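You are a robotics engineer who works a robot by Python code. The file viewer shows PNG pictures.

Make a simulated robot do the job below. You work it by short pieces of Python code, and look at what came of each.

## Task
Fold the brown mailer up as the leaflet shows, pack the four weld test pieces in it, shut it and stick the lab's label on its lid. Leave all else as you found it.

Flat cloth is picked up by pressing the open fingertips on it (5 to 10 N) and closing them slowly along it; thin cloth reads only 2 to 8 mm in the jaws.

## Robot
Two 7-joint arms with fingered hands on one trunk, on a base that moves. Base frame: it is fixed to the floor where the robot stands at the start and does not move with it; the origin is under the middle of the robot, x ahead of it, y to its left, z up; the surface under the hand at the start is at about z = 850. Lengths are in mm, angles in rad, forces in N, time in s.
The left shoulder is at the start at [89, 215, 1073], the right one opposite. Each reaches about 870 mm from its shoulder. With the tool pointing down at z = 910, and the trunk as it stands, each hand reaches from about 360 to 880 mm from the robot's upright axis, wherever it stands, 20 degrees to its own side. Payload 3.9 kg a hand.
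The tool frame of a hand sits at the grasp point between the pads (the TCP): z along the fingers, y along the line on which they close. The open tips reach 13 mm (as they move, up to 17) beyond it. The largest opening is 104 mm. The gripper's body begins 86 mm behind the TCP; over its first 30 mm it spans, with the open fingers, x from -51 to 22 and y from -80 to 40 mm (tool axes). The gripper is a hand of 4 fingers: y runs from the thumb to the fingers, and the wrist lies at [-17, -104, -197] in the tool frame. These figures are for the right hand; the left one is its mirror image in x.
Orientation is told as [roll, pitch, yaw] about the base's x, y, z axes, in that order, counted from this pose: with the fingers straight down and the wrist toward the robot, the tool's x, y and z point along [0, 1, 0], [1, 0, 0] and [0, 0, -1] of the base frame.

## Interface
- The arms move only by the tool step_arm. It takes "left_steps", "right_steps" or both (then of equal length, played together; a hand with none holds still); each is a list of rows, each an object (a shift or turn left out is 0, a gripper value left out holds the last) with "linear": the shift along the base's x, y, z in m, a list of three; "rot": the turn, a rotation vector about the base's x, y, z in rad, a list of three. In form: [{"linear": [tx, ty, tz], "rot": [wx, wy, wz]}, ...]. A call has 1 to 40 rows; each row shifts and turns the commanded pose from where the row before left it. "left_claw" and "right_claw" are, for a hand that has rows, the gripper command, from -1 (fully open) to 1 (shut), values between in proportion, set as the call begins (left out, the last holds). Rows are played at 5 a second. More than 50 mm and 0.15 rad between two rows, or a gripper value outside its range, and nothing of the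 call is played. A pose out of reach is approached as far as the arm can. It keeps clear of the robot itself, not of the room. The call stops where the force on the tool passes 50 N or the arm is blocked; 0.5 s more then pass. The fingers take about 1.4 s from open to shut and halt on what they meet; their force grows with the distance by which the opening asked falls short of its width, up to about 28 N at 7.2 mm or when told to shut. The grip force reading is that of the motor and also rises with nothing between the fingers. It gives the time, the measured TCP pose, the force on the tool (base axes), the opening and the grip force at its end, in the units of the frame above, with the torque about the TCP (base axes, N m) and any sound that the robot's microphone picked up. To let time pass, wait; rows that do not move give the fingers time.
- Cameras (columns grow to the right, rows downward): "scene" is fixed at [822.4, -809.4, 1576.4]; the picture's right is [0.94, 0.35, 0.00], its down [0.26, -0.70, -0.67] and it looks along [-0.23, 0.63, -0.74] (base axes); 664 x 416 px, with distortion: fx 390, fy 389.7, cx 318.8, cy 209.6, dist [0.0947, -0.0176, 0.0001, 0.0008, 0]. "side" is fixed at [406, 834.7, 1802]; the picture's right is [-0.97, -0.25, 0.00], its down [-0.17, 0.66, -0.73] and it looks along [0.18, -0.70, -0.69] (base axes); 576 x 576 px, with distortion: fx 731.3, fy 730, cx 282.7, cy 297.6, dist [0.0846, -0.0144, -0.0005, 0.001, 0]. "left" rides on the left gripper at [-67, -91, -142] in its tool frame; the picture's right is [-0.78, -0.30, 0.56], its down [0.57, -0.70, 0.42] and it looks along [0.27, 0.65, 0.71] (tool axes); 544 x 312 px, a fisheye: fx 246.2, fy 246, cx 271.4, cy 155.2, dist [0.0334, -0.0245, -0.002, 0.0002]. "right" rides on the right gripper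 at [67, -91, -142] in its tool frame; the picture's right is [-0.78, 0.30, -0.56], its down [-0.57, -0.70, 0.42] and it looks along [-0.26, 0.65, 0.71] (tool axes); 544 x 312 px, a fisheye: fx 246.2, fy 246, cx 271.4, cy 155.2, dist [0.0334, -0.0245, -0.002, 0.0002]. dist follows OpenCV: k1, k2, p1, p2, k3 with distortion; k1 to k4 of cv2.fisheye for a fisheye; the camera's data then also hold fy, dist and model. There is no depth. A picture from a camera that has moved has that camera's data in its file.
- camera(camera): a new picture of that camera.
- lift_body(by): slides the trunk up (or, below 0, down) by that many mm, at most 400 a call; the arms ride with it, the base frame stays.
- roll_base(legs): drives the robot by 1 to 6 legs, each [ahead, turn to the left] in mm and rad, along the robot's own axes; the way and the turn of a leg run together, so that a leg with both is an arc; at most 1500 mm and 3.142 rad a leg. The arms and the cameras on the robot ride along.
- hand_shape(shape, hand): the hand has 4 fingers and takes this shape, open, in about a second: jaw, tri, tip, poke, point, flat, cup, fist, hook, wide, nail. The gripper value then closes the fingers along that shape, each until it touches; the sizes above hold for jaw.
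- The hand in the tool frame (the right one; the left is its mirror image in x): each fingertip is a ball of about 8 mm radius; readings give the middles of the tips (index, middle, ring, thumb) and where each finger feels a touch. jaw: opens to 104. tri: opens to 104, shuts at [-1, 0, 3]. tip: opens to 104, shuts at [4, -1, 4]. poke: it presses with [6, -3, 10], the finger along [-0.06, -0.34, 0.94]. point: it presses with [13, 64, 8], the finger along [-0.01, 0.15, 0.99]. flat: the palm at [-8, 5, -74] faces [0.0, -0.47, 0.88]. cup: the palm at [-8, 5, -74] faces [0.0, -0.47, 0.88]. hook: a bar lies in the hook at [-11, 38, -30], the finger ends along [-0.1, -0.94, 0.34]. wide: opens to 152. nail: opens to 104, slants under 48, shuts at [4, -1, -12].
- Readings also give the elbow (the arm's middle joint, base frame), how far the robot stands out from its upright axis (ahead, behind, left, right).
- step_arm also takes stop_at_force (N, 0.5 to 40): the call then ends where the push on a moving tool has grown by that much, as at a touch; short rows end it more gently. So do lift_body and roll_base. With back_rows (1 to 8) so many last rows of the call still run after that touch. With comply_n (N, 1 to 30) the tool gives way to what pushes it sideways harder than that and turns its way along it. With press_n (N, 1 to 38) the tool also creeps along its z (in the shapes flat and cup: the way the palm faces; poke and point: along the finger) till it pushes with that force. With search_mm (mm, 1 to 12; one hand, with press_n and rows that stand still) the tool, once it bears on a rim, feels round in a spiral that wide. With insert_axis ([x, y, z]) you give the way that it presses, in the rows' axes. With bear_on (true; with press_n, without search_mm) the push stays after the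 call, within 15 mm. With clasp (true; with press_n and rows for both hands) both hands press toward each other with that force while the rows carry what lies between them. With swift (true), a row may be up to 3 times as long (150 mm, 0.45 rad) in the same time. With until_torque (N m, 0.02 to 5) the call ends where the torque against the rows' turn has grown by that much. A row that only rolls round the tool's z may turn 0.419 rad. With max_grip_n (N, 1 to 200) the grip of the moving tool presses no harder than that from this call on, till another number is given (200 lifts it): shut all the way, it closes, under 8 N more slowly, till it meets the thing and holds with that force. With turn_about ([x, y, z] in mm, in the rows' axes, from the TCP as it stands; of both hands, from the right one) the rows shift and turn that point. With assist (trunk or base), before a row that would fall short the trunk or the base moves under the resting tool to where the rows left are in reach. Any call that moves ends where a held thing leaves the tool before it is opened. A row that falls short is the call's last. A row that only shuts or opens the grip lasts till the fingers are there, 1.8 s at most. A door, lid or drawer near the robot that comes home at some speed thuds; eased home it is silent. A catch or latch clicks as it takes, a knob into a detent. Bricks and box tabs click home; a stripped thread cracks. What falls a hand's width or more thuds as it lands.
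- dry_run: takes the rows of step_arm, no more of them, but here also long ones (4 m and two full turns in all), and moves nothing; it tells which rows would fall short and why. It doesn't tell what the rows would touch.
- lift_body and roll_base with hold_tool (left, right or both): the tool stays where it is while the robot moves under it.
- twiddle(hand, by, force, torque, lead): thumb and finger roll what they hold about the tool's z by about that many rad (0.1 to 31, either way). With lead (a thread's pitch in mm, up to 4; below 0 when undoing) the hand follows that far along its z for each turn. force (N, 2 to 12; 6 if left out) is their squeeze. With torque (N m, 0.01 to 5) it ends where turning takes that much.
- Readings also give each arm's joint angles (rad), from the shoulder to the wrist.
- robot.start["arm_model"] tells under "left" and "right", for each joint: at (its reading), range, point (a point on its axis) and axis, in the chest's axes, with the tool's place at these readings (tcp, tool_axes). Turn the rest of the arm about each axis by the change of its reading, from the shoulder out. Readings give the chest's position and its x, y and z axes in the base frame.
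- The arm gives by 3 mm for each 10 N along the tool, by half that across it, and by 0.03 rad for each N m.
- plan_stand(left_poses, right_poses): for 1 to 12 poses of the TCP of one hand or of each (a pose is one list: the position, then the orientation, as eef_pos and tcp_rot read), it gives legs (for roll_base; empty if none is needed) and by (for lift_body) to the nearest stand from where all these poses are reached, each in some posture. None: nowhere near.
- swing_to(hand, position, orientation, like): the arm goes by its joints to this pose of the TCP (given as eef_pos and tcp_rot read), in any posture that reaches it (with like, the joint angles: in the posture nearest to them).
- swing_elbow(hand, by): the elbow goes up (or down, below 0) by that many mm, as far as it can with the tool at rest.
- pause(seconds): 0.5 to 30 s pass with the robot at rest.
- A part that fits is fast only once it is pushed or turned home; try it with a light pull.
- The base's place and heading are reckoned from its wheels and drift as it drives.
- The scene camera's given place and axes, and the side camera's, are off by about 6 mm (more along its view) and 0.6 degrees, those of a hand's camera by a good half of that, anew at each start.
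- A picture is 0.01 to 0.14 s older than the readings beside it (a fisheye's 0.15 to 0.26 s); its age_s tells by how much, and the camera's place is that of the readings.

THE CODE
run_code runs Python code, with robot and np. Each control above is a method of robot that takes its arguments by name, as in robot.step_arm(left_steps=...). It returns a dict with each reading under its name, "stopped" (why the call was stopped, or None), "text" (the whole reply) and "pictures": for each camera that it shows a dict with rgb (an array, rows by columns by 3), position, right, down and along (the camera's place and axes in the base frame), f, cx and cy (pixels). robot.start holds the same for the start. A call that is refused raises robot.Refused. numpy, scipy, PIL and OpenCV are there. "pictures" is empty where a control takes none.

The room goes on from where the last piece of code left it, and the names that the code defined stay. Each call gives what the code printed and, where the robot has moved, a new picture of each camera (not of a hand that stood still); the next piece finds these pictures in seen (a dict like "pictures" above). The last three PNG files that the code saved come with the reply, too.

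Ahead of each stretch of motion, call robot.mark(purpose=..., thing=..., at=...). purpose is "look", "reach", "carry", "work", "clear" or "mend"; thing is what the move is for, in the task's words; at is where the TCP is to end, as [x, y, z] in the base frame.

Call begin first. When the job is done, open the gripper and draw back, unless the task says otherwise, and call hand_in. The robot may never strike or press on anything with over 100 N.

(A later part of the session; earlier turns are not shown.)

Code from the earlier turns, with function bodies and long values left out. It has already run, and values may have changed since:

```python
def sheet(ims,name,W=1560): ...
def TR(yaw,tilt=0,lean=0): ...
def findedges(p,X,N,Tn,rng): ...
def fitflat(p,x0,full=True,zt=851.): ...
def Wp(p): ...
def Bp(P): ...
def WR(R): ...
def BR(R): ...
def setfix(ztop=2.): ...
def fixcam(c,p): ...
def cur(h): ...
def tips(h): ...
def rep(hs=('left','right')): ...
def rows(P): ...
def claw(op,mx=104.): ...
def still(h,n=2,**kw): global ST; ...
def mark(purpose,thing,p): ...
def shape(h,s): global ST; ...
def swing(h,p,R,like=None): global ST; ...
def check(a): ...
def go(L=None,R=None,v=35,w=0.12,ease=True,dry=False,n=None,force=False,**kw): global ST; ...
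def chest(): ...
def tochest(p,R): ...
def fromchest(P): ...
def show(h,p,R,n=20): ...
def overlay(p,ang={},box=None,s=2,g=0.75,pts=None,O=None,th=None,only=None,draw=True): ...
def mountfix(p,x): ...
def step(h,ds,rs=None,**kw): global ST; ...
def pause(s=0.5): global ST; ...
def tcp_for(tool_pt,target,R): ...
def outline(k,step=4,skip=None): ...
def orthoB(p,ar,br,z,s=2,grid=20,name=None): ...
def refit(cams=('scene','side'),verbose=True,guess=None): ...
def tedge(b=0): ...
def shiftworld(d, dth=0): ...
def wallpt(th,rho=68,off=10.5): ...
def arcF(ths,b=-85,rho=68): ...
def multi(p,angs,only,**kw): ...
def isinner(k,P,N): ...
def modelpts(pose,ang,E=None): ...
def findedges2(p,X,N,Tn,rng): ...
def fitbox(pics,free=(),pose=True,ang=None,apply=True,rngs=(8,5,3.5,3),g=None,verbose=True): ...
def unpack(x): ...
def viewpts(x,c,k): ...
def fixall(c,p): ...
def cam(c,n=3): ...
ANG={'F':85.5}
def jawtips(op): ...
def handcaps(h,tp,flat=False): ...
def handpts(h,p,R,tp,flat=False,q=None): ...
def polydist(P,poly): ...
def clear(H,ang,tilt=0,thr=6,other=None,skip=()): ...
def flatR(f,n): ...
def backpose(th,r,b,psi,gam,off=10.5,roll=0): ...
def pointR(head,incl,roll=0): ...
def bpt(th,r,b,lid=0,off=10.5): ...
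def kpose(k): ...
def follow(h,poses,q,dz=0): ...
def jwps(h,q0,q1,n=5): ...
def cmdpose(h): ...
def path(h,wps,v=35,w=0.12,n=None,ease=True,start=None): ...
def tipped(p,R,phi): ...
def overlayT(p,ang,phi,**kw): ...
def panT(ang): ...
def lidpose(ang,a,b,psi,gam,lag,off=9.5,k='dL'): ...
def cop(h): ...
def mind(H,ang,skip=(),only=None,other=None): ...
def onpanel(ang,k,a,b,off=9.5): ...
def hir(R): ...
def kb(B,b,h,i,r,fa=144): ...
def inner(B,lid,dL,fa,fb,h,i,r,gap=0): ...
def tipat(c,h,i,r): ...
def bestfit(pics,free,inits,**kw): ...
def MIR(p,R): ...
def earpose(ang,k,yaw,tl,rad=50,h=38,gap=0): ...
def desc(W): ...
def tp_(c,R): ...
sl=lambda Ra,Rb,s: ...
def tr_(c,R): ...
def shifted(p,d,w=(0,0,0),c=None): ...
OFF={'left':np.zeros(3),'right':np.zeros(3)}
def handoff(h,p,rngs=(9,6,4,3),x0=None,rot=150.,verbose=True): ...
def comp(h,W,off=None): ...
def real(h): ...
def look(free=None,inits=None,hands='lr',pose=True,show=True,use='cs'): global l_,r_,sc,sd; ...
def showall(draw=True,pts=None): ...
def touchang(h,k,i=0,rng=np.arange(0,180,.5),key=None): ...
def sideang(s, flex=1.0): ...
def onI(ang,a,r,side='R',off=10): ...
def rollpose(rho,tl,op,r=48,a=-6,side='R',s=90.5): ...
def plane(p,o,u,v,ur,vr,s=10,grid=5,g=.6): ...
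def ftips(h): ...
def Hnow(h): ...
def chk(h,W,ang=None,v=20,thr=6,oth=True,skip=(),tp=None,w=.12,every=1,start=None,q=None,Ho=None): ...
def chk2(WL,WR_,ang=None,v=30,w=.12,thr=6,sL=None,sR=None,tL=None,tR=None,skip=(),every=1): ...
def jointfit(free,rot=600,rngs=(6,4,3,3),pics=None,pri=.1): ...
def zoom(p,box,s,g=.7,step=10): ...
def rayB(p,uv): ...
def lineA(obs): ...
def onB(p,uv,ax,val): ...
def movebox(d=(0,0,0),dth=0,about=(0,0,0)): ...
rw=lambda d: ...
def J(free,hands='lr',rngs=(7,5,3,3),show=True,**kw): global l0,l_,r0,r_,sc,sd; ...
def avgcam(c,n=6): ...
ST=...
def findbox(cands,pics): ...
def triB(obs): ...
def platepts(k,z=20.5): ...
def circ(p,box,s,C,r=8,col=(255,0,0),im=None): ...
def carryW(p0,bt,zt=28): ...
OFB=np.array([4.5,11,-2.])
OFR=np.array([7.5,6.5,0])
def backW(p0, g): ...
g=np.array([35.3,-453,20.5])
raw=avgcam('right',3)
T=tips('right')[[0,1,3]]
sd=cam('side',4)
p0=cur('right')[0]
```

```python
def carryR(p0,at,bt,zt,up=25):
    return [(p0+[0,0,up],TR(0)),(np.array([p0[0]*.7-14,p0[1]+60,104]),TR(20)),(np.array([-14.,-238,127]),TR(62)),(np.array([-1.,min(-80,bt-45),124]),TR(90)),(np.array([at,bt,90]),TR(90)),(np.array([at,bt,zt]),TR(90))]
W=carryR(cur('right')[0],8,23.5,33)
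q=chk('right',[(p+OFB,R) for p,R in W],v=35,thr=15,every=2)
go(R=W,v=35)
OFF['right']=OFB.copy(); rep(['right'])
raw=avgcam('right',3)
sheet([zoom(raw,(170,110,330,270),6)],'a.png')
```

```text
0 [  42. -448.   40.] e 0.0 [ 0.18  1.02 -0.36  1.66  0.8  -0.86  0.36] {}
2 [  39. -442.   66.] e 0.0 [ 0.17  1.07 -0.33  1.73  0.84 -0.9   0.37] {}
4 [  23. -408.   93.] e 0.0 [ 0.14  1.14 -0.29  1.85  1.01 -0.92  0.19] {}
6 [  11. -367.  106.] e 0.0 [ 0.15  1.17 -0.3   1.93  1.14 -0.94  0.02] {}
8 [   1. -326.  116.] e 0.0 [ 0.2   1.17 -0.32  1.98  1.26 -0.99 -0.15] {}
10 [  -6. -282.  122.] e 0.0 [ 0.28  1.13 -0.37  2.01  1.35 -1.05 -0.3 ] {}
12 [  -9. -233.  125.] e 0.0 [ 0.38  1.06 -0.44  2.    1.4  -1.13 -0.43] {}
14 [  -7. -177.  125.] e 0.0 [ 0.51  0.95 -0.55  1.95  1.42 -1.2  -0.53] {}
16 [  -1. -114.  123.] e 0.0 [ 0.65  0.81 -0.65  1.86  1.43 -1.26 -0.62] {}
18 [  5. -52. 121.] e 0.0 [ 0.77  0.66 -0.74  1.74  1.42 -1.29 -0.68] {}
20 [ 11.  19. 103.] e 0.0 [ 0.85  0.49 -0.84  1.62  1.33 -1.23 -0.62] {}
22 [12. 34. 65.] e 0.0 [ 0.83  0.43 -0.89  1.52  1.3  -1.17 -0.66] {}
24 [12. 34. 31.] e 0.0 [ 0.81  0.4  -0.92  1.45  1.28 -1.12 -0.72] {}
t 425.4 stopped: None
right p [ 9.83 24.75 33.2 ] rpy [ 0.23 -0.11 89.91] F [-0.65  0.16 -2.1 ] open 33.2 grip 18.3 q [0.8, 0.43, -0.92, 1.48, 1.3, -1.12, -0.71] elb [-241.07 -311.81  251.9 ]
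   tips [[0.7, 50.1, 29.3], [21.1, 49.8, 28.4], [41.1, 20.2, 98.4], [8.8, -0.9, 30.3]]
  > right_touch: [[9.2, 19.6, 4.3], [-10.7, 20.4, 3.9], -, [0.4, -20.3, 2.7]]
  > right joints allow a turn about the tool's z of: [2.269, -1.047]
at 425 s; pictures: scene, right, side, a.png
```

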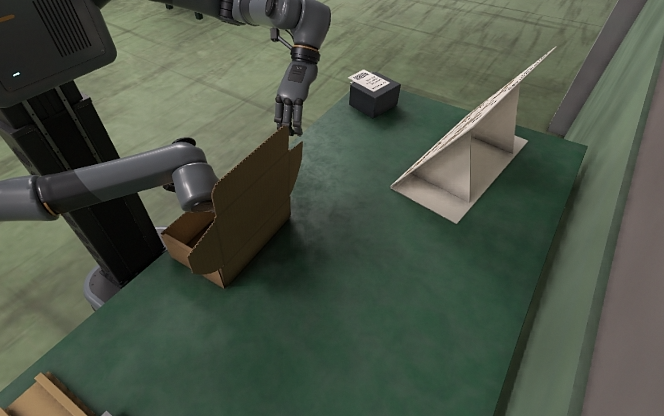

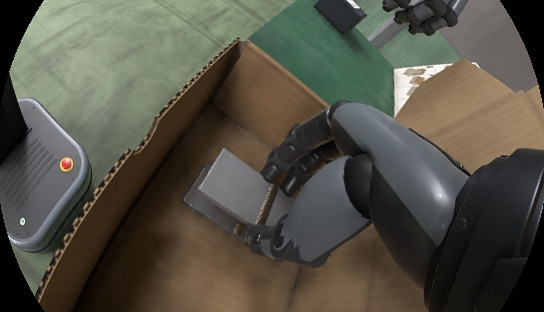

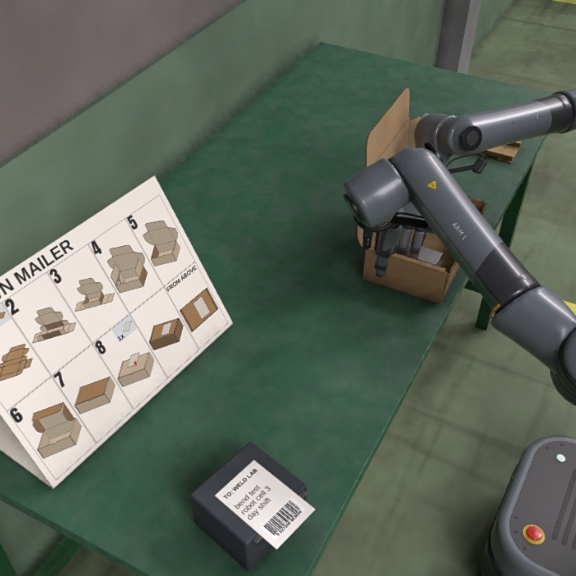

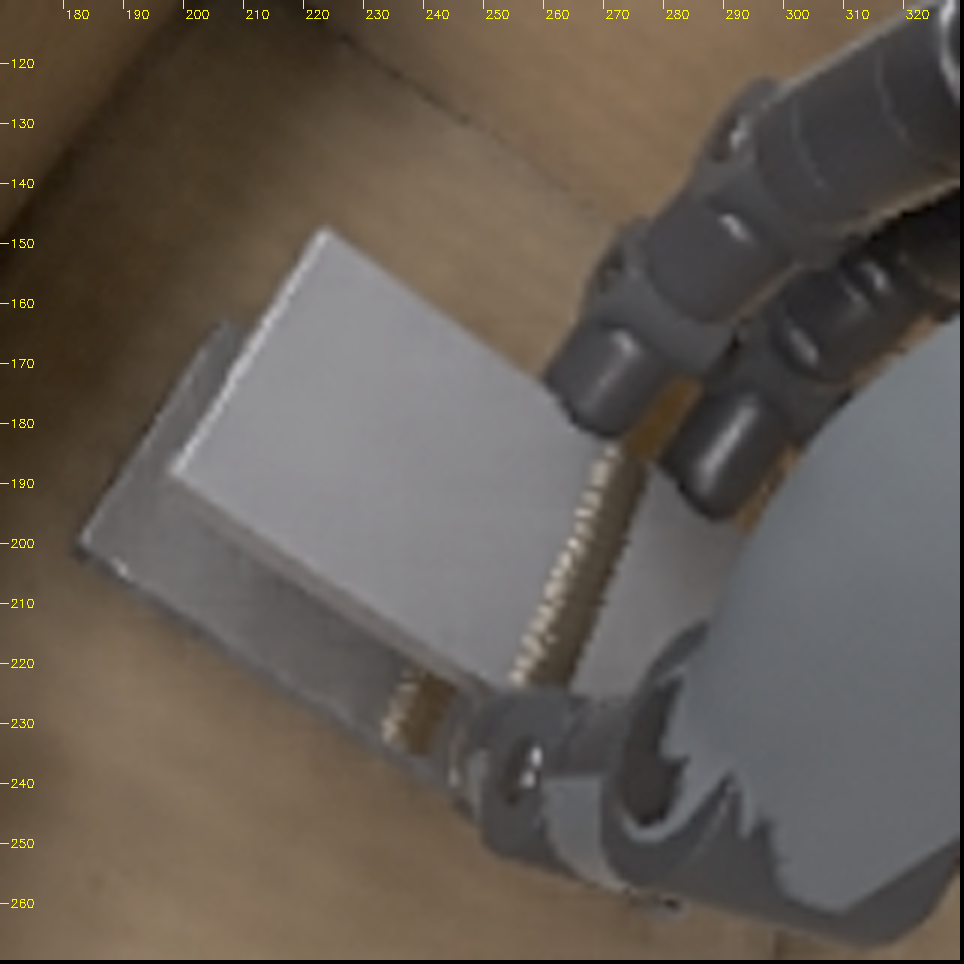

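```python
Y=np.array([onB(raw,u,2,10) for u in [(183,199.5),(206.5,162.5)]]); Rr=np.array([onB(raw,u,2,32) for u in [(198,188),(223.5,147)]]); print(Y,Rr)
d=(Y-Rr).mean(0); d[2]=-17; d[:2]=np.clip(d[:2],-5,5); print(d)
p0=cur('right')[0]
go(R=[(p0+d*[1,1,.4],TR(90)),(p0+d,TR(90))],v=4,stop_at_force=2.5)
rep(['right'])
```

```text
[[-43.95   0.55  10.  ]
 [-43.29  37.22  10.  ]] [[-41.2    4.04  32.  ]
 [-40.6   42.68  32.  ]]
[ -2.72  -4.47 -17.  ]
t 427.1 stopped: stopped in row 6 (right hand): the force on the tool changed by as much as was asked; the commanded pose now lies on the row's line, as far along as the tool got
right p [ 7.17 19.74 21.8 ] rpy [ 0.11 -0.11 89.91] F [ 0.16 -0.27 -1.5 ] open 33.4 grip 17.8 q [0.78, 0.44, -0.93, 1.48, 1.3, -1.1, -0.73] elb [-243.52 -310.52  248.  ]
   tips [[-2.0, 45.1, 17.9], [18.4, 44.8, 17.0], [38.3, 15.2, 87.0], [6.1, -6.0, 18.9]]
  > right_touch: [[8.7, 20.2, 3.8], [-11.4, 19.9, 5.4], -, [0.1, -20.0, 2.1]]
  > right joints allow a turn about the tool's z of: [2.269, -1.047]
  > stopped in row 6 (right hand): the force on the tool changed by as much as was asked; the commanded pose now lies on the row's line, as far along as the tool got
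at 427 s; pictures: scene, right, side
```

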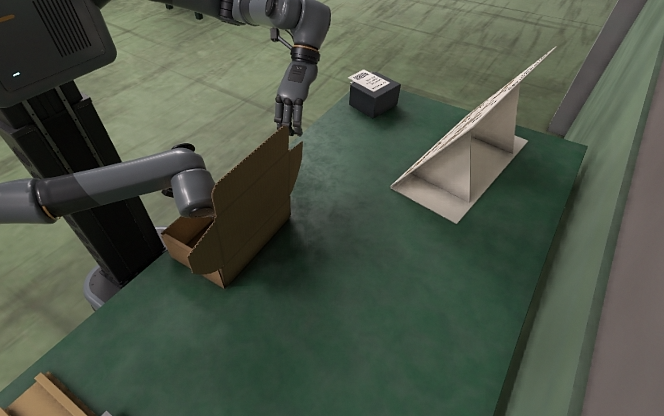

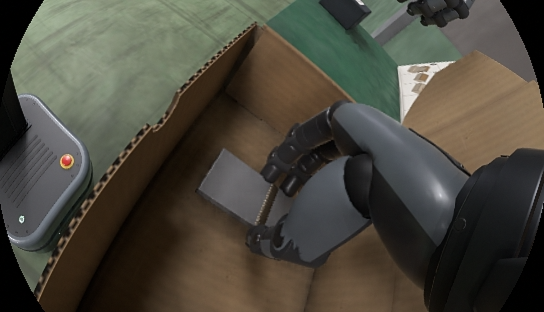

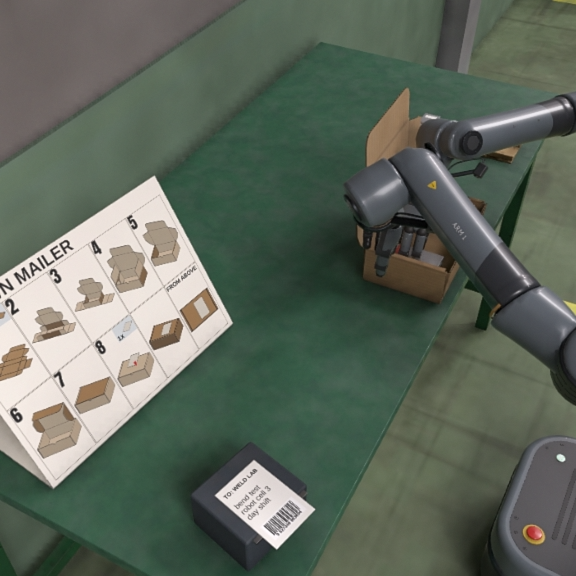

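```python
mark('clear','red weld test piece',cur('right')[0]+[0,0,70])
still('right',1,right_claw=claw(47))
print([l for l in ST['text'].split('\n') if 'touch' in l or 'heard' in l])
rawR=avgcam('right',3)
g=np.array([93,-453,21.])
W=backW(cur('right')[0],g); W[3]=(np.array([45,-393,105.]),TR(16)); W[-1]=(np.array([g[0],g[1],41]),TR(0))
q=chk('right',[(p+OFB*.8,R) for p,R in W],v=38,thr=15,every=3)
mark('reach','blue weld test piece',g)
go(R=W,v=38)
OFF['right']=OFR.copy(); rep(['right'])
raw=avgcam('right',3); sd=cam('side',4)
T=tips('right')[[0,1,3]]
sheet([circ(raw,(180,90,340,270),6,T),zoom(rawR,(180,130,300,250),4.5)],'a.png')
```

```text
[]
0 [12. 31. 20.] e 0.0 [ 0.8   0.4  -0.94  1.43  1.3  -1.09 -0.74] {'middle/table': 6.4, 'index/table': 6.1, 'thumb/table': 6.9, 'middle/base': 4.4, 'index/base': 4.1, 'thumb/base': 4.9, 'wrist/lid': 14.9}
3 [11. 29. 87.] e 0.0 [ 0.85  0.46 -0.88  1.57  1.32 -1.19 -0.63] {}
6 [  3. -59. 120.] e 0.0 [ 0.77  0.68 -0.75  1.75  1.44 -1.28 -0.69] {}
9 [  -6. -159.  125.] e 0.0 [ 0.55  0.93 -0.59  1.94  1.41 -1.2  -0.53] {}
12 [ -10. -245.  126.] e 0.0 [ 0.35  1.09 -0.43  2.02  1.36 -1.09 -0.35] {}
15 [   9. -310.  120.] e 0.0 [ 0.25  1.14 -0.36  1.97  1.24 -1.01 -0.13] {}
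18 [  41. -371.  107.] e 0.0 [ 0.26  1.1  -0.35  1.84  1.06 -0.97  0.1 ] {}
21 [  95. -443.   68.] e 0.0 [ 0.39  0.97 -0.42  1.49  0.88 -0.92  0.26] {}
23 [  97. -444.   39.] e 0.0 [ 0.39  0.92 -0.45  1.43  0.83 -0.87  0.29] {}
t 433.5 stopped: None
right p [  92.19 -453.25   41.5 ] rpy [-0.17  0.34  0.53] F [ 0.16 -0.27 -0.2 ] open 47.0 grip 0.0 q [0.38, 0.96, -0.46, 1.45, 0.87, -0.86, 0.27] elb [-362.64 -459.84  272.1 ]
   tips [[123.2, -443.2, 36.7], [125.2, -463.8, 37.1], [85.5, -483.7, 95.3], [58.6, -453.6, 38.6]]
  > right joints allow a turn about the tool's z of: [2.094, -1.047]
at 433 s; pictures: scene, right, side, a.png
```

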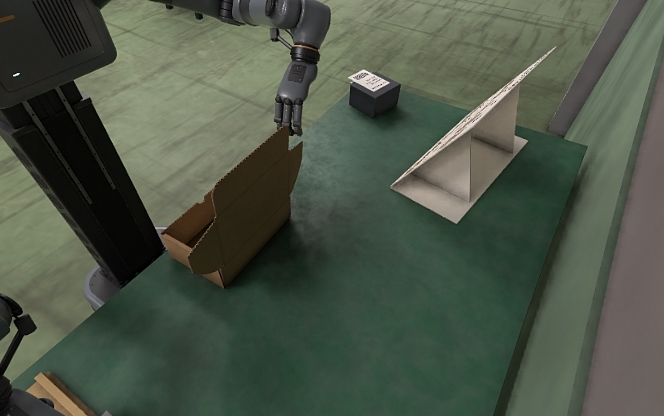

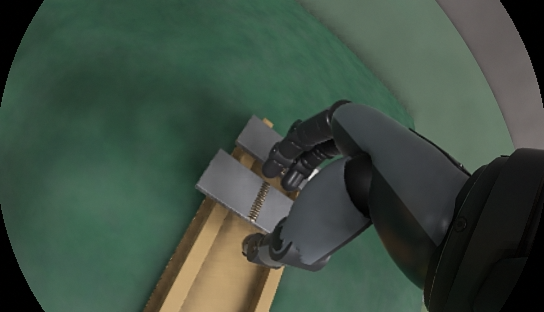

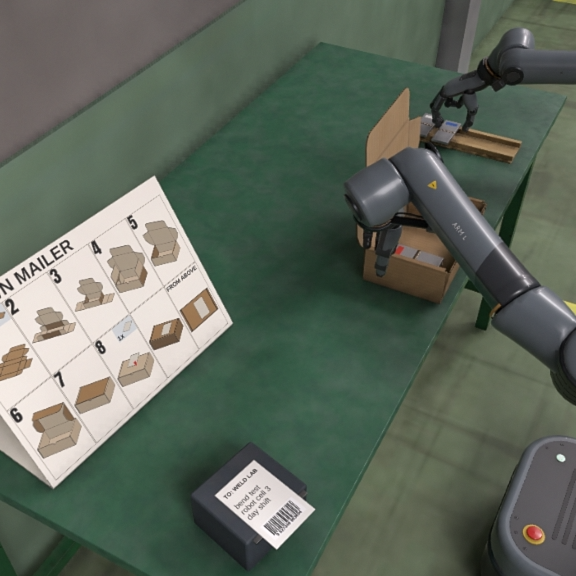

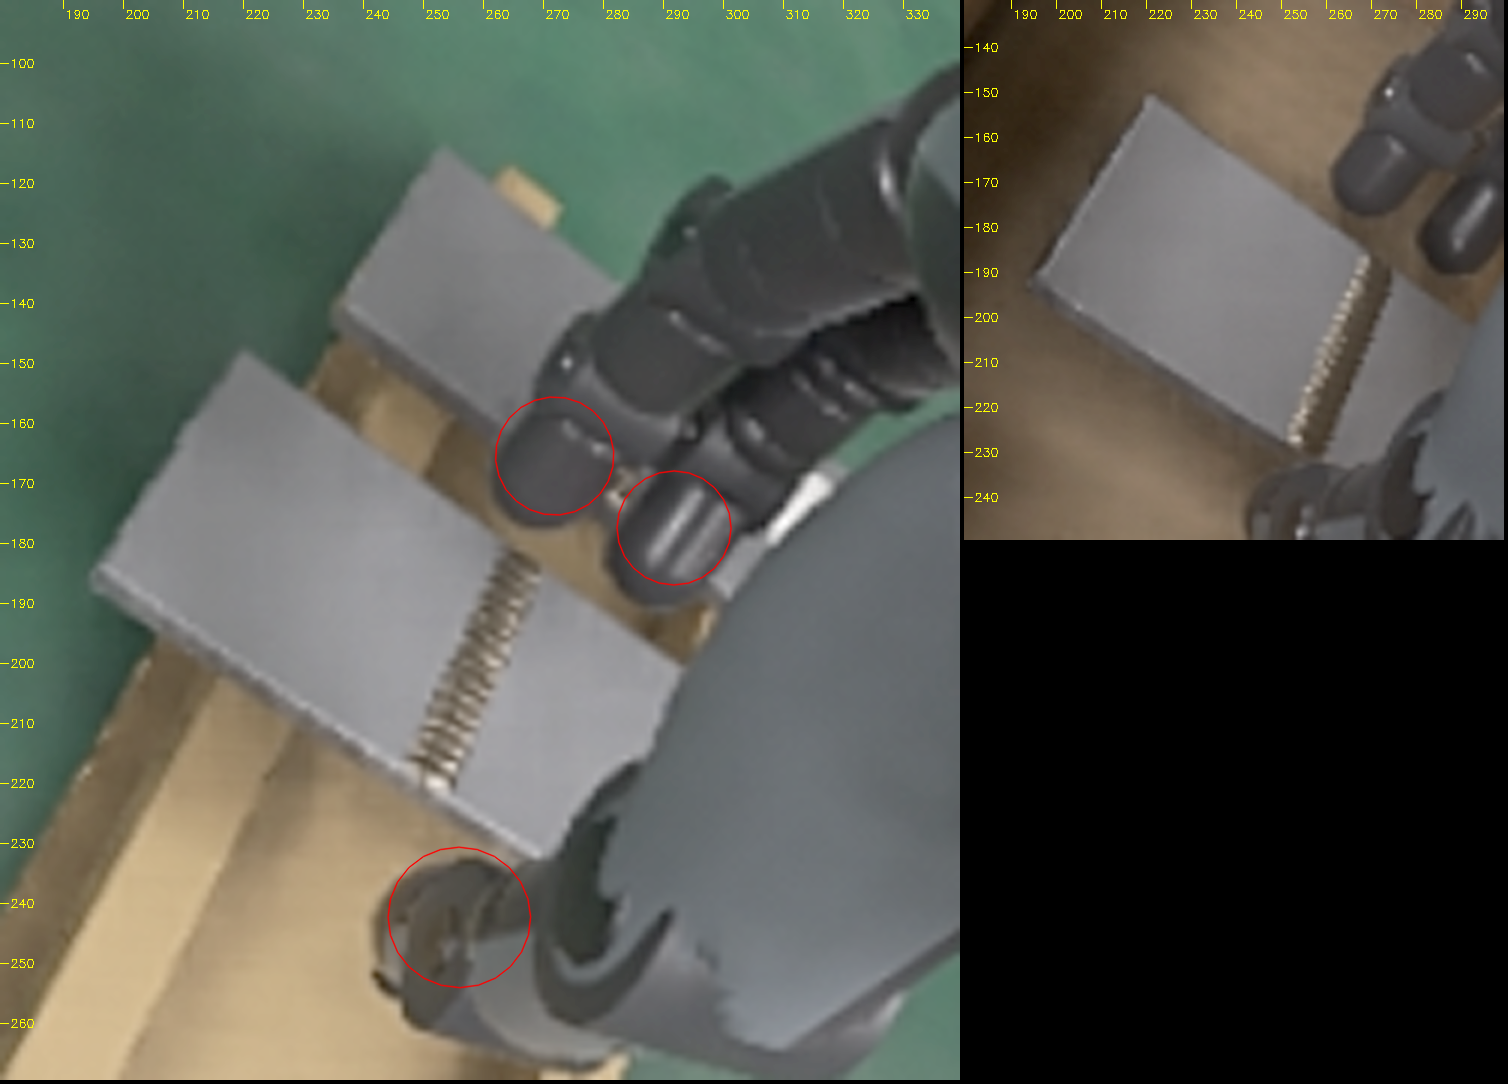

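```python
for nme,u in [('b near',(195.5,185)),('b far',(220,147.5)),('b near2',(269,231)),('b far2',(293,199.5)),('bead',(251,219)),('bead',(266,182.5)),('w near',(235.8,140.3)),('w near2',(262,158.5)),('w near3',(301.5,186)),('w far',(253.3,113.5)),('w far2',(283,136.5))]: print(nme,onB(raw,u,2,20.5).round(1))
for u in [(249.5,167.5),(228.5,209.5)]: print(onB(raw,u,2,14.5).round(1))
```

```text
b near [  79.  -401.    20.5]
b far [ 119.2 -401.6   20.5]
b near2 [  80.  -469.    20.5]
b far2 [ 119.3 -481.    20.5]
bead [  80.7 -450.8   20.5]
bead [ 117.6 -450.6   20.5]
w near [ 135.4 -409.7   20.5]
w near2 [ 136.5 -438.2   20.5]
w near3 [ 138.1 -485.5   20.5]
w far [ 175.7 -410.6   20.5]
w far2 [ 176.1 -448.4   20.5]
[ 124.8 -433.3   14.5]
[  80.1 -433.    14.5]
at 433 s; pictures: none, as the robot has not moved
```

```python
g=np.array([96,-454,21.])
p0=cur('right')[0]
go(R=[(np.array([g[0],g[1],35]),TR(0)),(g,TR(0))],v=5,stop_at_force=4)
rep(['right'])
raw=avgcam('right',3); T=tips('right')[[0,1,3]]
sheet([circ(raw,(180,90,340,270),5,T)],'a.png')
```

```text
t 435.6 stopped: stopped in row 7 (right hand): the force on the tool changed by as much as was asked; the commanded pose now lies on the row's line, as far along as the tool got
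right p [  96.13 -453.49   26.6 ] rpy [-0.   -0.23  0.01] F [-0.15  0.68  1.1 ] open 47.0 grip 0.1 q [0.39, 0.93, -0.47, 1.4, 0.85, -0.82, 0.26] elb [-357.68 -451.85  269.6 ]
   tips [[127.3, -443.7, 22.1], [127.5, -464.4, 22.9], [88.6, -484.0, 80.3], [62.5, -453.5, 23.4]]
  > right_touch: [-, [-10.8, 39.3, 4.1], -, -]
  > right joints allow a turn about the tool's z of: [2.094, -1.047]
  > stopped in row 7 (right hand): the force on the tool changed by as much as was asked; the commanded pose now lies on the row's line, as far along as the tool got
at 436 s; pictures: scene, right, side, a.png
```

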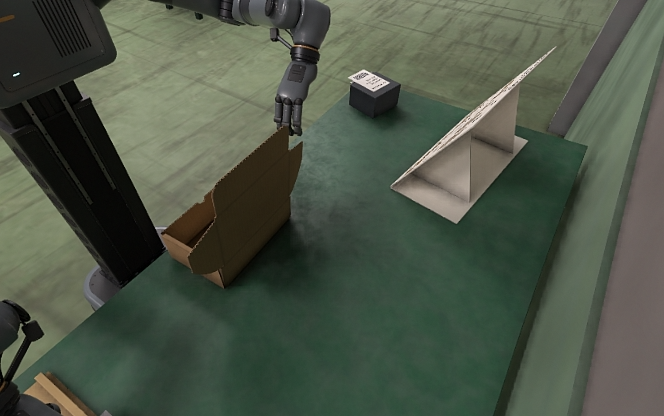

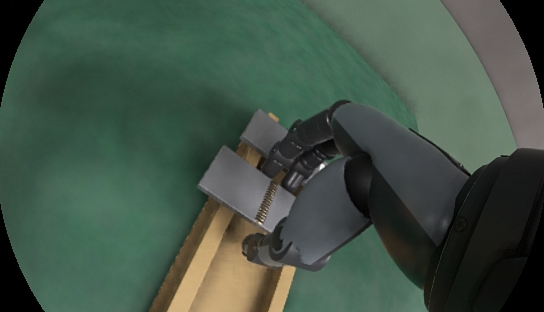

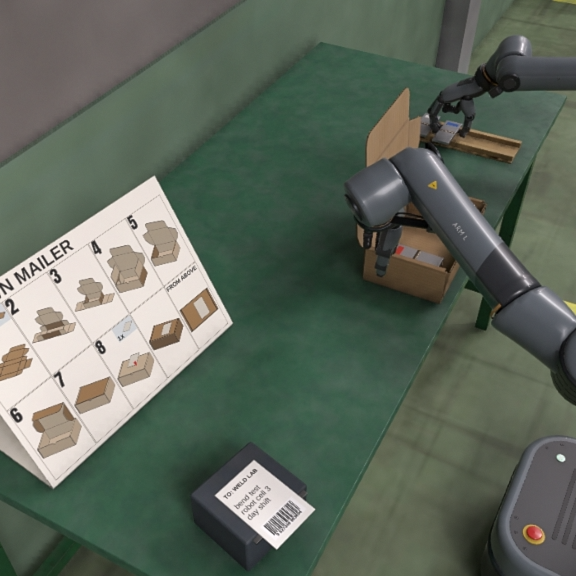

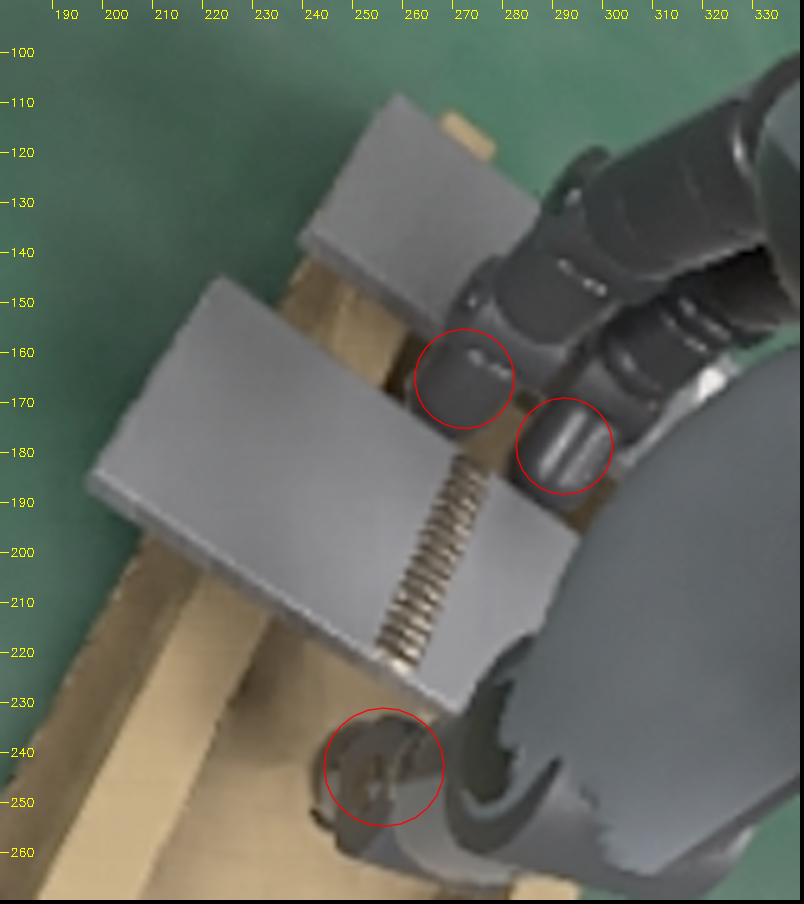

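```python
step('right',[[-1.5,0,-.5],[-.5,0,-2]],stop_at_force=5)
rep(['right'])
mark('work','blue weld test piece',cur('right')[0])
still('right',1,right_claw=1.0,max_grip_n=18)
rep(['right'])
raw=avgcam('right',3); T=tips('right')[[0,1,3]]
sheet([circ(raw,(180,90,340,270),5,T)],'a.png')
```

```text
t 436.4 stopped: None
right p [  93.82 -453.7    23.9 ] rpy [-0.   -0.34  0.01] F [-1.67  0.14  3.1 ] open 47.0 grip 0.1 q [0.38, 0.93, -0.47, 1.4, 0.85, -0.82, 0.27] elb [-358.77 -454.76  263.9 ]
   tips [[125.0, -443.9, 19.5], [125.1, -464.6, 20.3], [86.2, -484.2, 77.6], [60.2, -453.7, 20.6]]
  > right_touch: [-, [-11.0, 43.8, 3.3], -, -]
  > right joints allow a turn about the tool's z of: [2.094, -1.047]
t 437.9 stopped: None
right p [  93.75 -452.9    23.4 ] rpy [-0.   -0.23  0.01] F [-0.53 -0.84  1.2 ] open 34.9 grip 18.1 q [0.38, 0.93, -0.47, 1.4, 0.85, -0.82, 0.26] elb [-358.77 -454.76  263.9 ]
   tips [[119.7, -444.6, 19.9], [119.7, -464.0, 21.0], [86.5, -483.4, 83.1], [69.0, -452.6, 20.2]]
  > left_mean force: [-0.08, 0.04, 0.05]
  > right_mean force: [-0.34, 0.21, 1.74]
  > right_touch: [[8.9, 20.9, 4.1], [-10.6, 19.9, 3.2], -, [-0.1, -19.1, 3.2]]
  > right joints allow a turn about the tool's z of: [2.094, -1.047]
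at 438 s; pictures: scene, right, side, a.png
```

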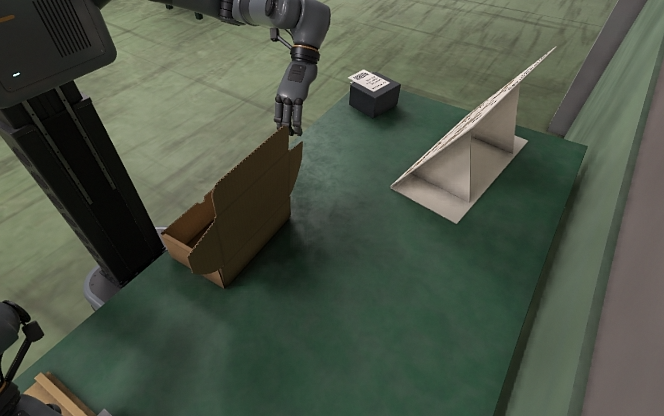

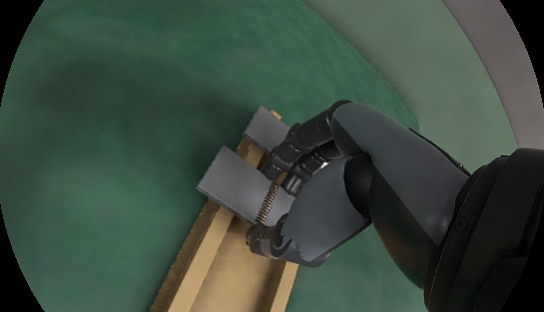

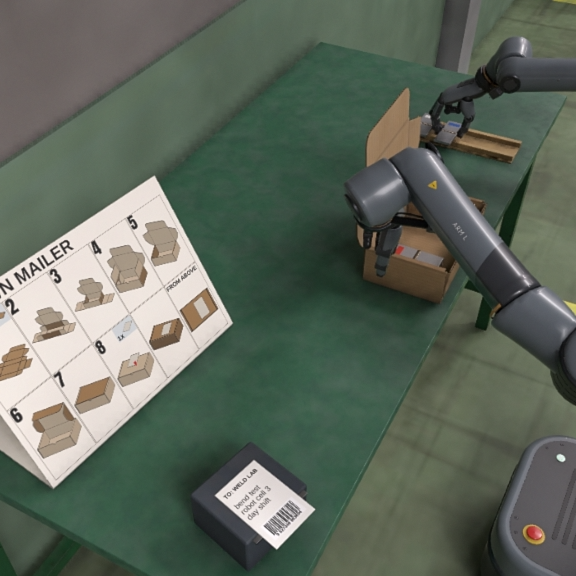

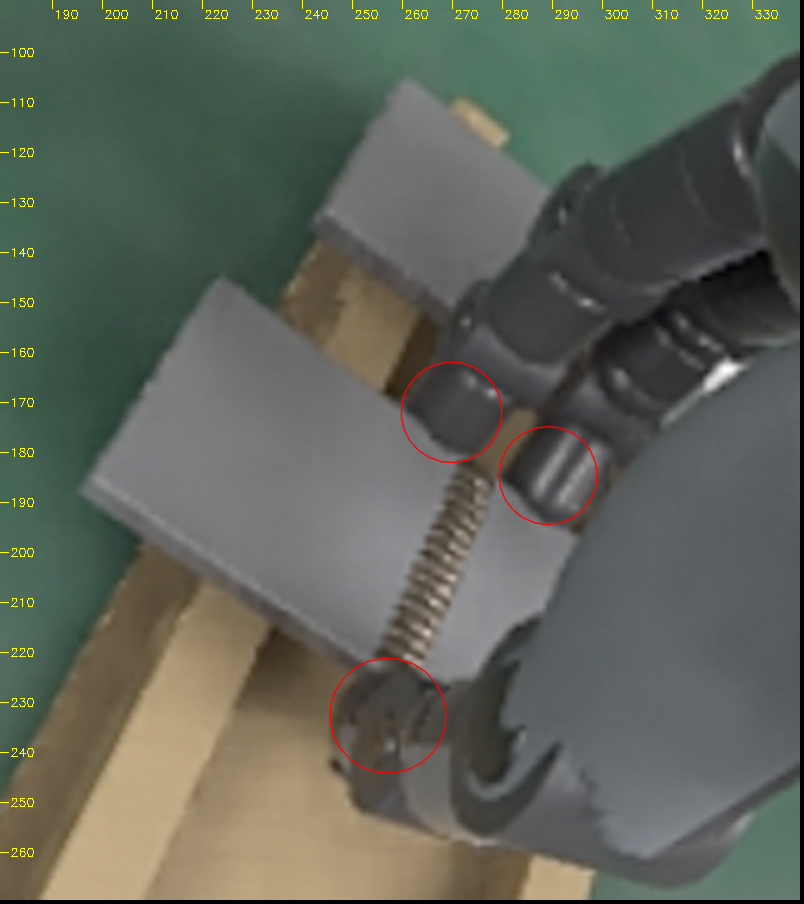

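```python
W=carryR(cur('right')[0],6,-49,28,up=28); W[1]=(np.array([52,-393,104.]),TR(20))
q=chk('right',[(p+OFB,R) for p,R in W],v=35,thr=15,every=2)
tri47=[[9.5,30,4.2],[-11,30.5,4.2],[-30.5,-7.5,-54],[0.3,-33,3]]
print(clear(handpts('right',np.array([10.5,-38,13]),TR(90),tri47),ANG,thr=25))
```

```text
0 [ 101. -446.   23.] e 0.0 [ 0.41  0.91 -0.48  1.38  0.83 -0.82  0.27] {'middle/table': 12.0, 'index/table': 10.9, 'thumb/table': 10.7}
2 [  98. -441.   51.] e 0.0 [ 0.4   0.95 -0.45  1.46  0.85 -0.88  0.3 ] {}
4 [  74. -409.   89.] e 0.0 [ 0.34  1.05 -0.41  1.65  1.02 -0.94  0.14] {}
6 [  48. -367.  106.] e 0.0 [ 0.3   1.11 -0.38  1.8   1.15 -0.97 -0.01] {}
8 [  23. -327.  116.] e 0.0 [ 0.29  1.13 -0.37  1.9   1.26 -1.   -0.16] {}
10 [   2. -283.  122.] e 0.0 [ 0.31  1.13 -0.38  1.98  1.35 -1.05 -0.3 ] {}
12 [  -9. -235.  125.] e 0.0 [ 0.38  1.07 -0.45  2.    1.41 -1.12 -0.43] {}
14 [  -7. -177.  125.] e 0.0 [ 0.52  0.96 -0.55  1.95  1.43 -1.2  -0.54] {}
16 [  -0. -113.  123.] e 0.0 [ 0.67  0.81 -0.66  1.84  1.45 -1.27 -0.65] {}
18 [  8. -54. 110.] e 0.0 [ 0.77  0.65 -0.75  1.72  1.42 -1.28 -0.7 ] {}
20 [ 10. -38.  59.] e 0.0 [ 0.74  0.58 -0.82  1.61  1.37 -1.2  -0.76] {}
22 [ 10. -38.  26.] e 0.0 [ 0.72  0.55 -0.85  1.55  1.35 -1.15 -0.81] {'middle/table': 14.5, 'index/table': 13.4, 'thumb/table': 13.4, 'middle/base': 12.5, 'index/base': 11.4, 'thumb/base': 11.4, 'thumb1/TR': 11.4, 'thumb1/IR': 10.1}
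{'middle/table': -0.2, 'index/table': -0.2, 'thumb/table': 0.5, 'middle/base': -2.2, 'index/base': -2.2, 'thumb/base': -1.5, 'wrist/lid': 23.2, 'thumb/eFR': 18.6, 'thumb1/eFR': 13.1, 'thumb/eBR': 17.7, 'thumb1/eBR': 12.2, 'wrist/dR': 16.7, 'thumb/SR': 17.2, 'thumb1/SR': 11.7, 'thumb/TR': 21.4, 'thumb1/TR': 8.7, 'thumb/IR': 9.7, 'thumb1/IR': 4.2}
at 438 s; pictures: none, as the robot has not moved
```

```python
W=carryR(cur('right')[0],6,-46,27,up=28); W[1]=(np.array([52,-393,104.]),TR(20))
mark('carry','blue weld test piece',np.array([6,-46,15.]))
go(R=W,v=35)
OFF['right']=OFB.copy(); rep(['right'])
raw=avgcam('right',3)
rr=handoff('right',raw,x0=OFB,rngs=(5,4,3,3))
sheet([overlay(rr,ANG,s=2.8)],'a.png')
```

```text
t 442.8 stopped: None
right p [  5.8 -46.8  25. ] rpy [ 0.17  0.17 89.68] F [-0.47 -0.21 -1.6 ] open 34.0 grip 17.8 q [0.7, 0.57, -0.84, 1.57, 1.35, -1.16, -0.81] elb [-265.08 -352.6   248.7 ]
   tips [[-2.4, -20.9, 21.3], [17.4, -22.2, 21.2], [35.3, -51.4, 88.5], [5.3, -71.6, 22.0]]
  > right_touch: [[9.7, 20.6, 3.7], [-11.5, 20.0, 2.9], -, [-0.2, -19.4, 3.6]]
  > right joints allow a turn about the tool's z of: [2.618, -2.443]
right real-read [ 4.4  9.5 -2.1] [ 0.12 -1.19 -0.53] med 0.22 156
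at 443 s; pictures: scene, right, side, a.png
```

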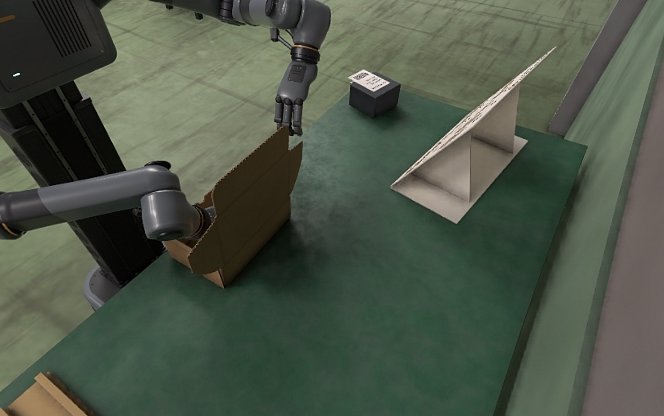

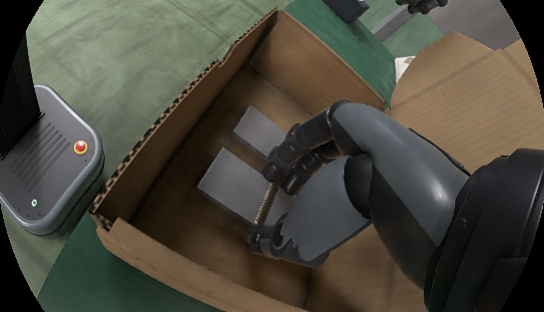

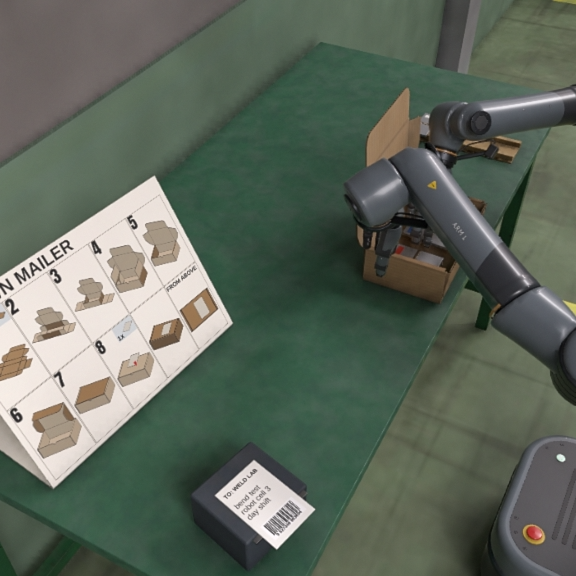

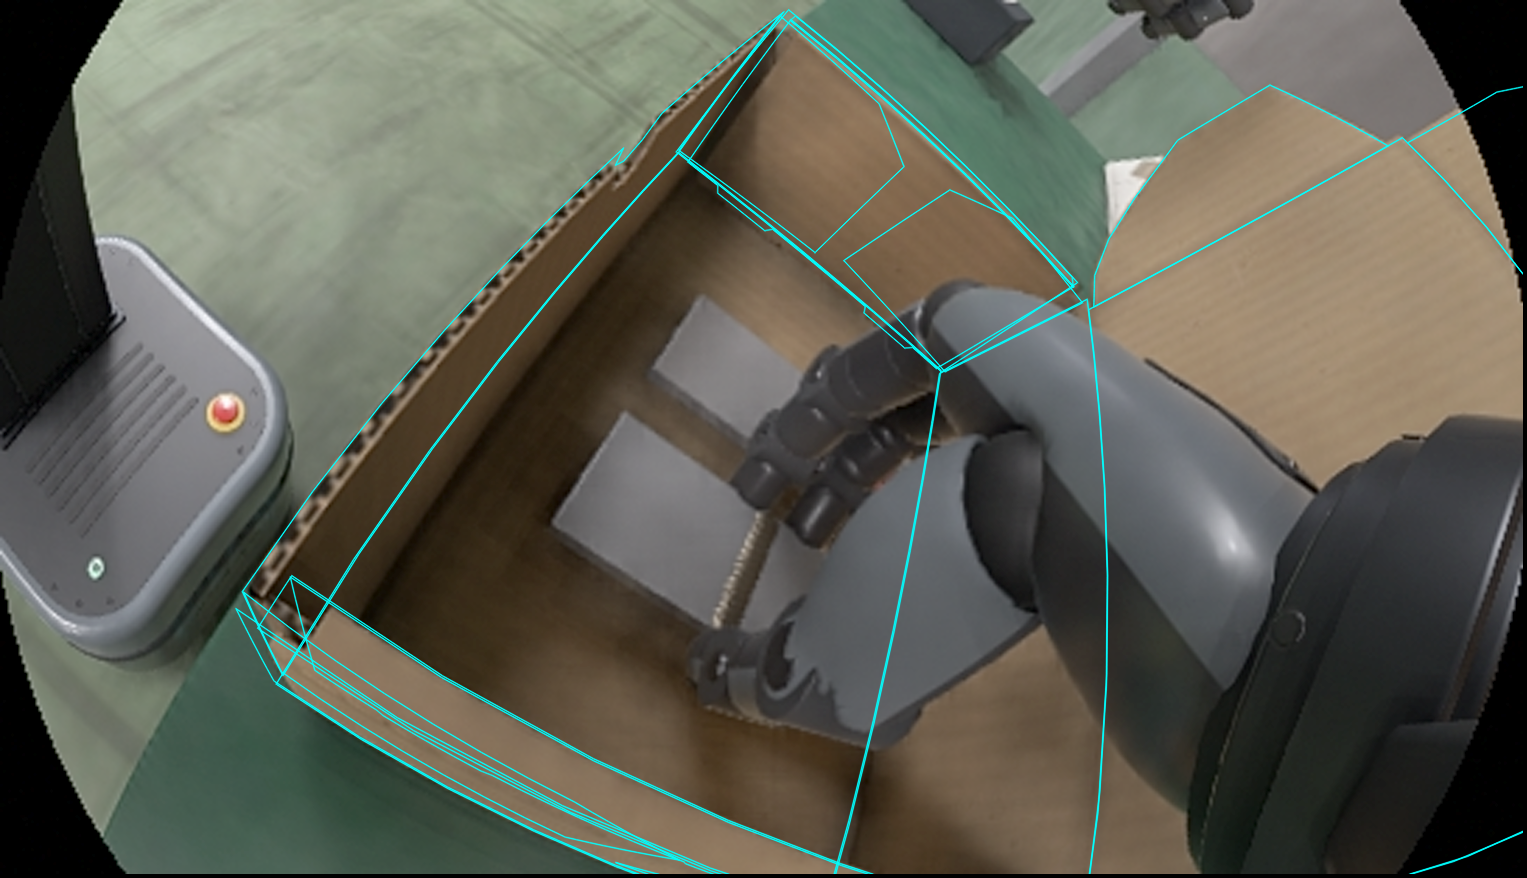

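```python
p0=cur('right')[0]
go(R=[(np.array([p0[0],p0[1],12.]),TR(90))],v=4,stop_at_force=2.5)
rep(['right']); pB=cur('right')[0]
assert ST['stopped'] and pB[2]<19
mark('clear','blue weld test piece',cur('right')[0]+[0,0,70])
still('right',1,right_claw=claw(46))
print([l for l in ST['text'].split('\n') if 'touch' in l or 'heard' in l])
rawB=avgcam('right',3)
g=np.array([154,-456,23.])
W=backW(cur('right')[0],g); W[1]=(np.array([-1,-95,122.]),TR(90)); W[2]=(np.array([-8,-245,128.]),TR(58)); W[3]=(np.array([88,-395,105.]),TR(16)); W[-1]=(np.array([g[0],g[1],42]),TR(0))
q=chk('right',[(p+OFB*.8,R) for p,R in W],v=38,thr=15,every=2)
```

```text
t 444.4 stopped: stopped in row 5 (right hand): the force on the tool changed by as much as was asked; the commanded pose now lies on the row's line, as far along as the tool got
right p [  5.92 -46.46  14.6 ] rpy [ 0.23  0.   90.08] F [-0.38  0.32 -1.7 ] open 34.5 grip 17.9 q [0.7, 0.56, -0.85, 1.55, 1.35, -1.15, -0.83] elb [-263.84 -349.45  245.2 ]
   tips [[-2.4, -20.6, 11.0], [17.7, -21.7, 11.4], [35.5, -51.0, 78.1], [5.6, -71.3, 11.5]]
  > right_touch: [[8.7, 20.8, 3.9], [-10.7, 20.0, 3.2], -, [0.5, -20.2, 3.2]]
  > right joints allow a turn about the tool's z of: [2.443, -2.443]
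  > stopped in row 5 (right hand): the force on the tool changed by as much as was asked; the commanded pose now lies on the row's line, as far along as the tool got
['right_touch: [-, [-10.3, 46.0, 1.6], -, -]']
0 [ 10. -37.  13.] e 0.0 [ 0.71  0.53 -0.86  1.51  1.34 -1.14 -0.84] {'middle/table': -0.0, 'index/table': -0.6, 'thumb/table': 0.4, 'middle/base': -2.0, 'index/base': -2.6, 'thumb/base': -1.6, 'thumb1/eBR': 14.2, 'thumb1/SR': 13.8, 'thumb1/TR': 10.4, 'thumb/IR': 11.8, 'thumb1/IR': 6.3}
2 [ 10. -37.  49.] e 0.0 [ 0.74  0.56 -0.83  1.59  1.36 -1.19 -0.78] {'thumb/TR': 14.2, 'thumb1/TR': 8.7, 'thumb/IR': 14.2, 'thumb1/IR': 8.7}
4 [  7. -53. 105.] e 0.0 [ 0.76  0.64 -0.76  1.71  1.41 -1.27 -0.7 ] {}
6 [   1. -114.  123.] e 0.0 [ 0.67  0.79 -0.66  1.84  1.44 -1.28 -0.66] {}
8 [  -3. -172.  125.] e 0.0 [ 0.53  0.93 -0.55  1.93  1.41 -1.21 -0.53] {}
10 [  -4. -227.  126.] e 0.0 [ 0.4   1.03 -0.45  1.99  1.37 -1.14 -0.41] {}
12 [   4. -275.  125.] e 0.0 [ 0.31  1.09 -0.38  1.98  1.31 -1.08 -0.27] {}
14 [  31. -318.  119.] e 0.0 [ 0.31  1.08 -0.37  1.89  1.21 -1.04 -0.14] {}
16 [  67. -358.  111.] e 0.0 [ 0.37  1.04 -0.39  1.75  1.1  -1.01 -0.01] {}
18 [ 106. -402.   98.] e 0.0 [ 0.46  0.97 -0.43  1.54  1.   -0.98  0.1 ] {}
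20 [ 156. -446.   68.] e 0.0 [ 0.63  0.84 -0.5   1.18  0.92 -0.9   0.13] {}
22 [ 158. -447.   40.] e 0.0 [ 0.63  0.8  -0.52  1.1   0.88 -0.85  0.15] {}
at 446 s; pictures: scene, right, side
```

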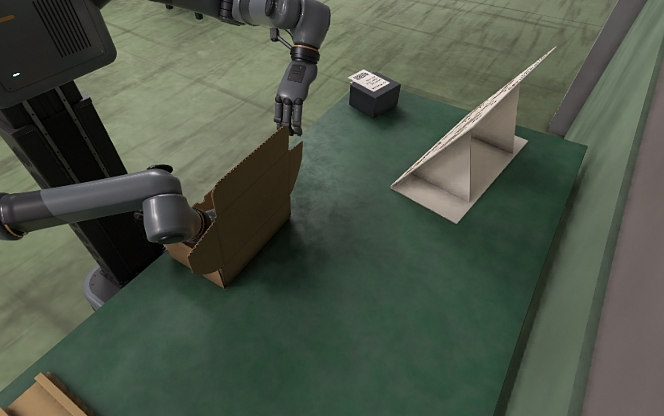

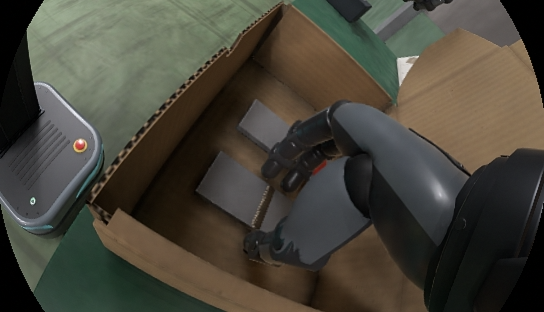

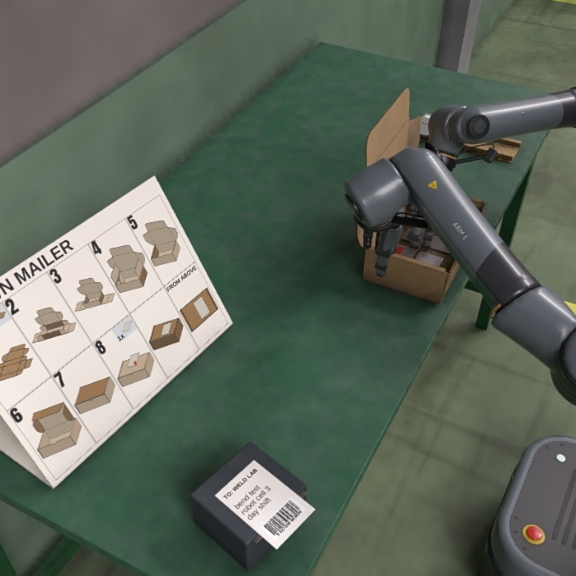

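```python
mark('reach','white weld test piece',g)
go(R=W,v=38)
OFF['right']=OFR.copy(); rep(['right'])
raw=avgcam('right',3); sd=cam('side',4)
T=tips('right')[[0,1,3]]
sheet([circ(raw,(180,110,340,270),6,T),zoom(sd,(385,225,465,285),7)],'a.png')
```

```text
t 450.5 stopped: None
right p [ 155.33 -454.57   41.8 ] rpy [-0.23 -0.06  0.01] F [0.08 0.53 0.8 ] open 46.7 grip 0.1 q [0.62, 0.81, -0.51, 1.1, 0.9, -0.85, 0.13] elb [-294.07 -418.92  279.1 ]
   tips [[186.3, -444.3, 37.9], [185.9, -466.3, 37.9], [148.6, -484.4, 95.7], [122.9, -454.6, 39.4]]
  > right joints allow a turn about the tool's z of: [1.571, -0.524]
at 450 s; pictures: scene, right, side, a.png
```

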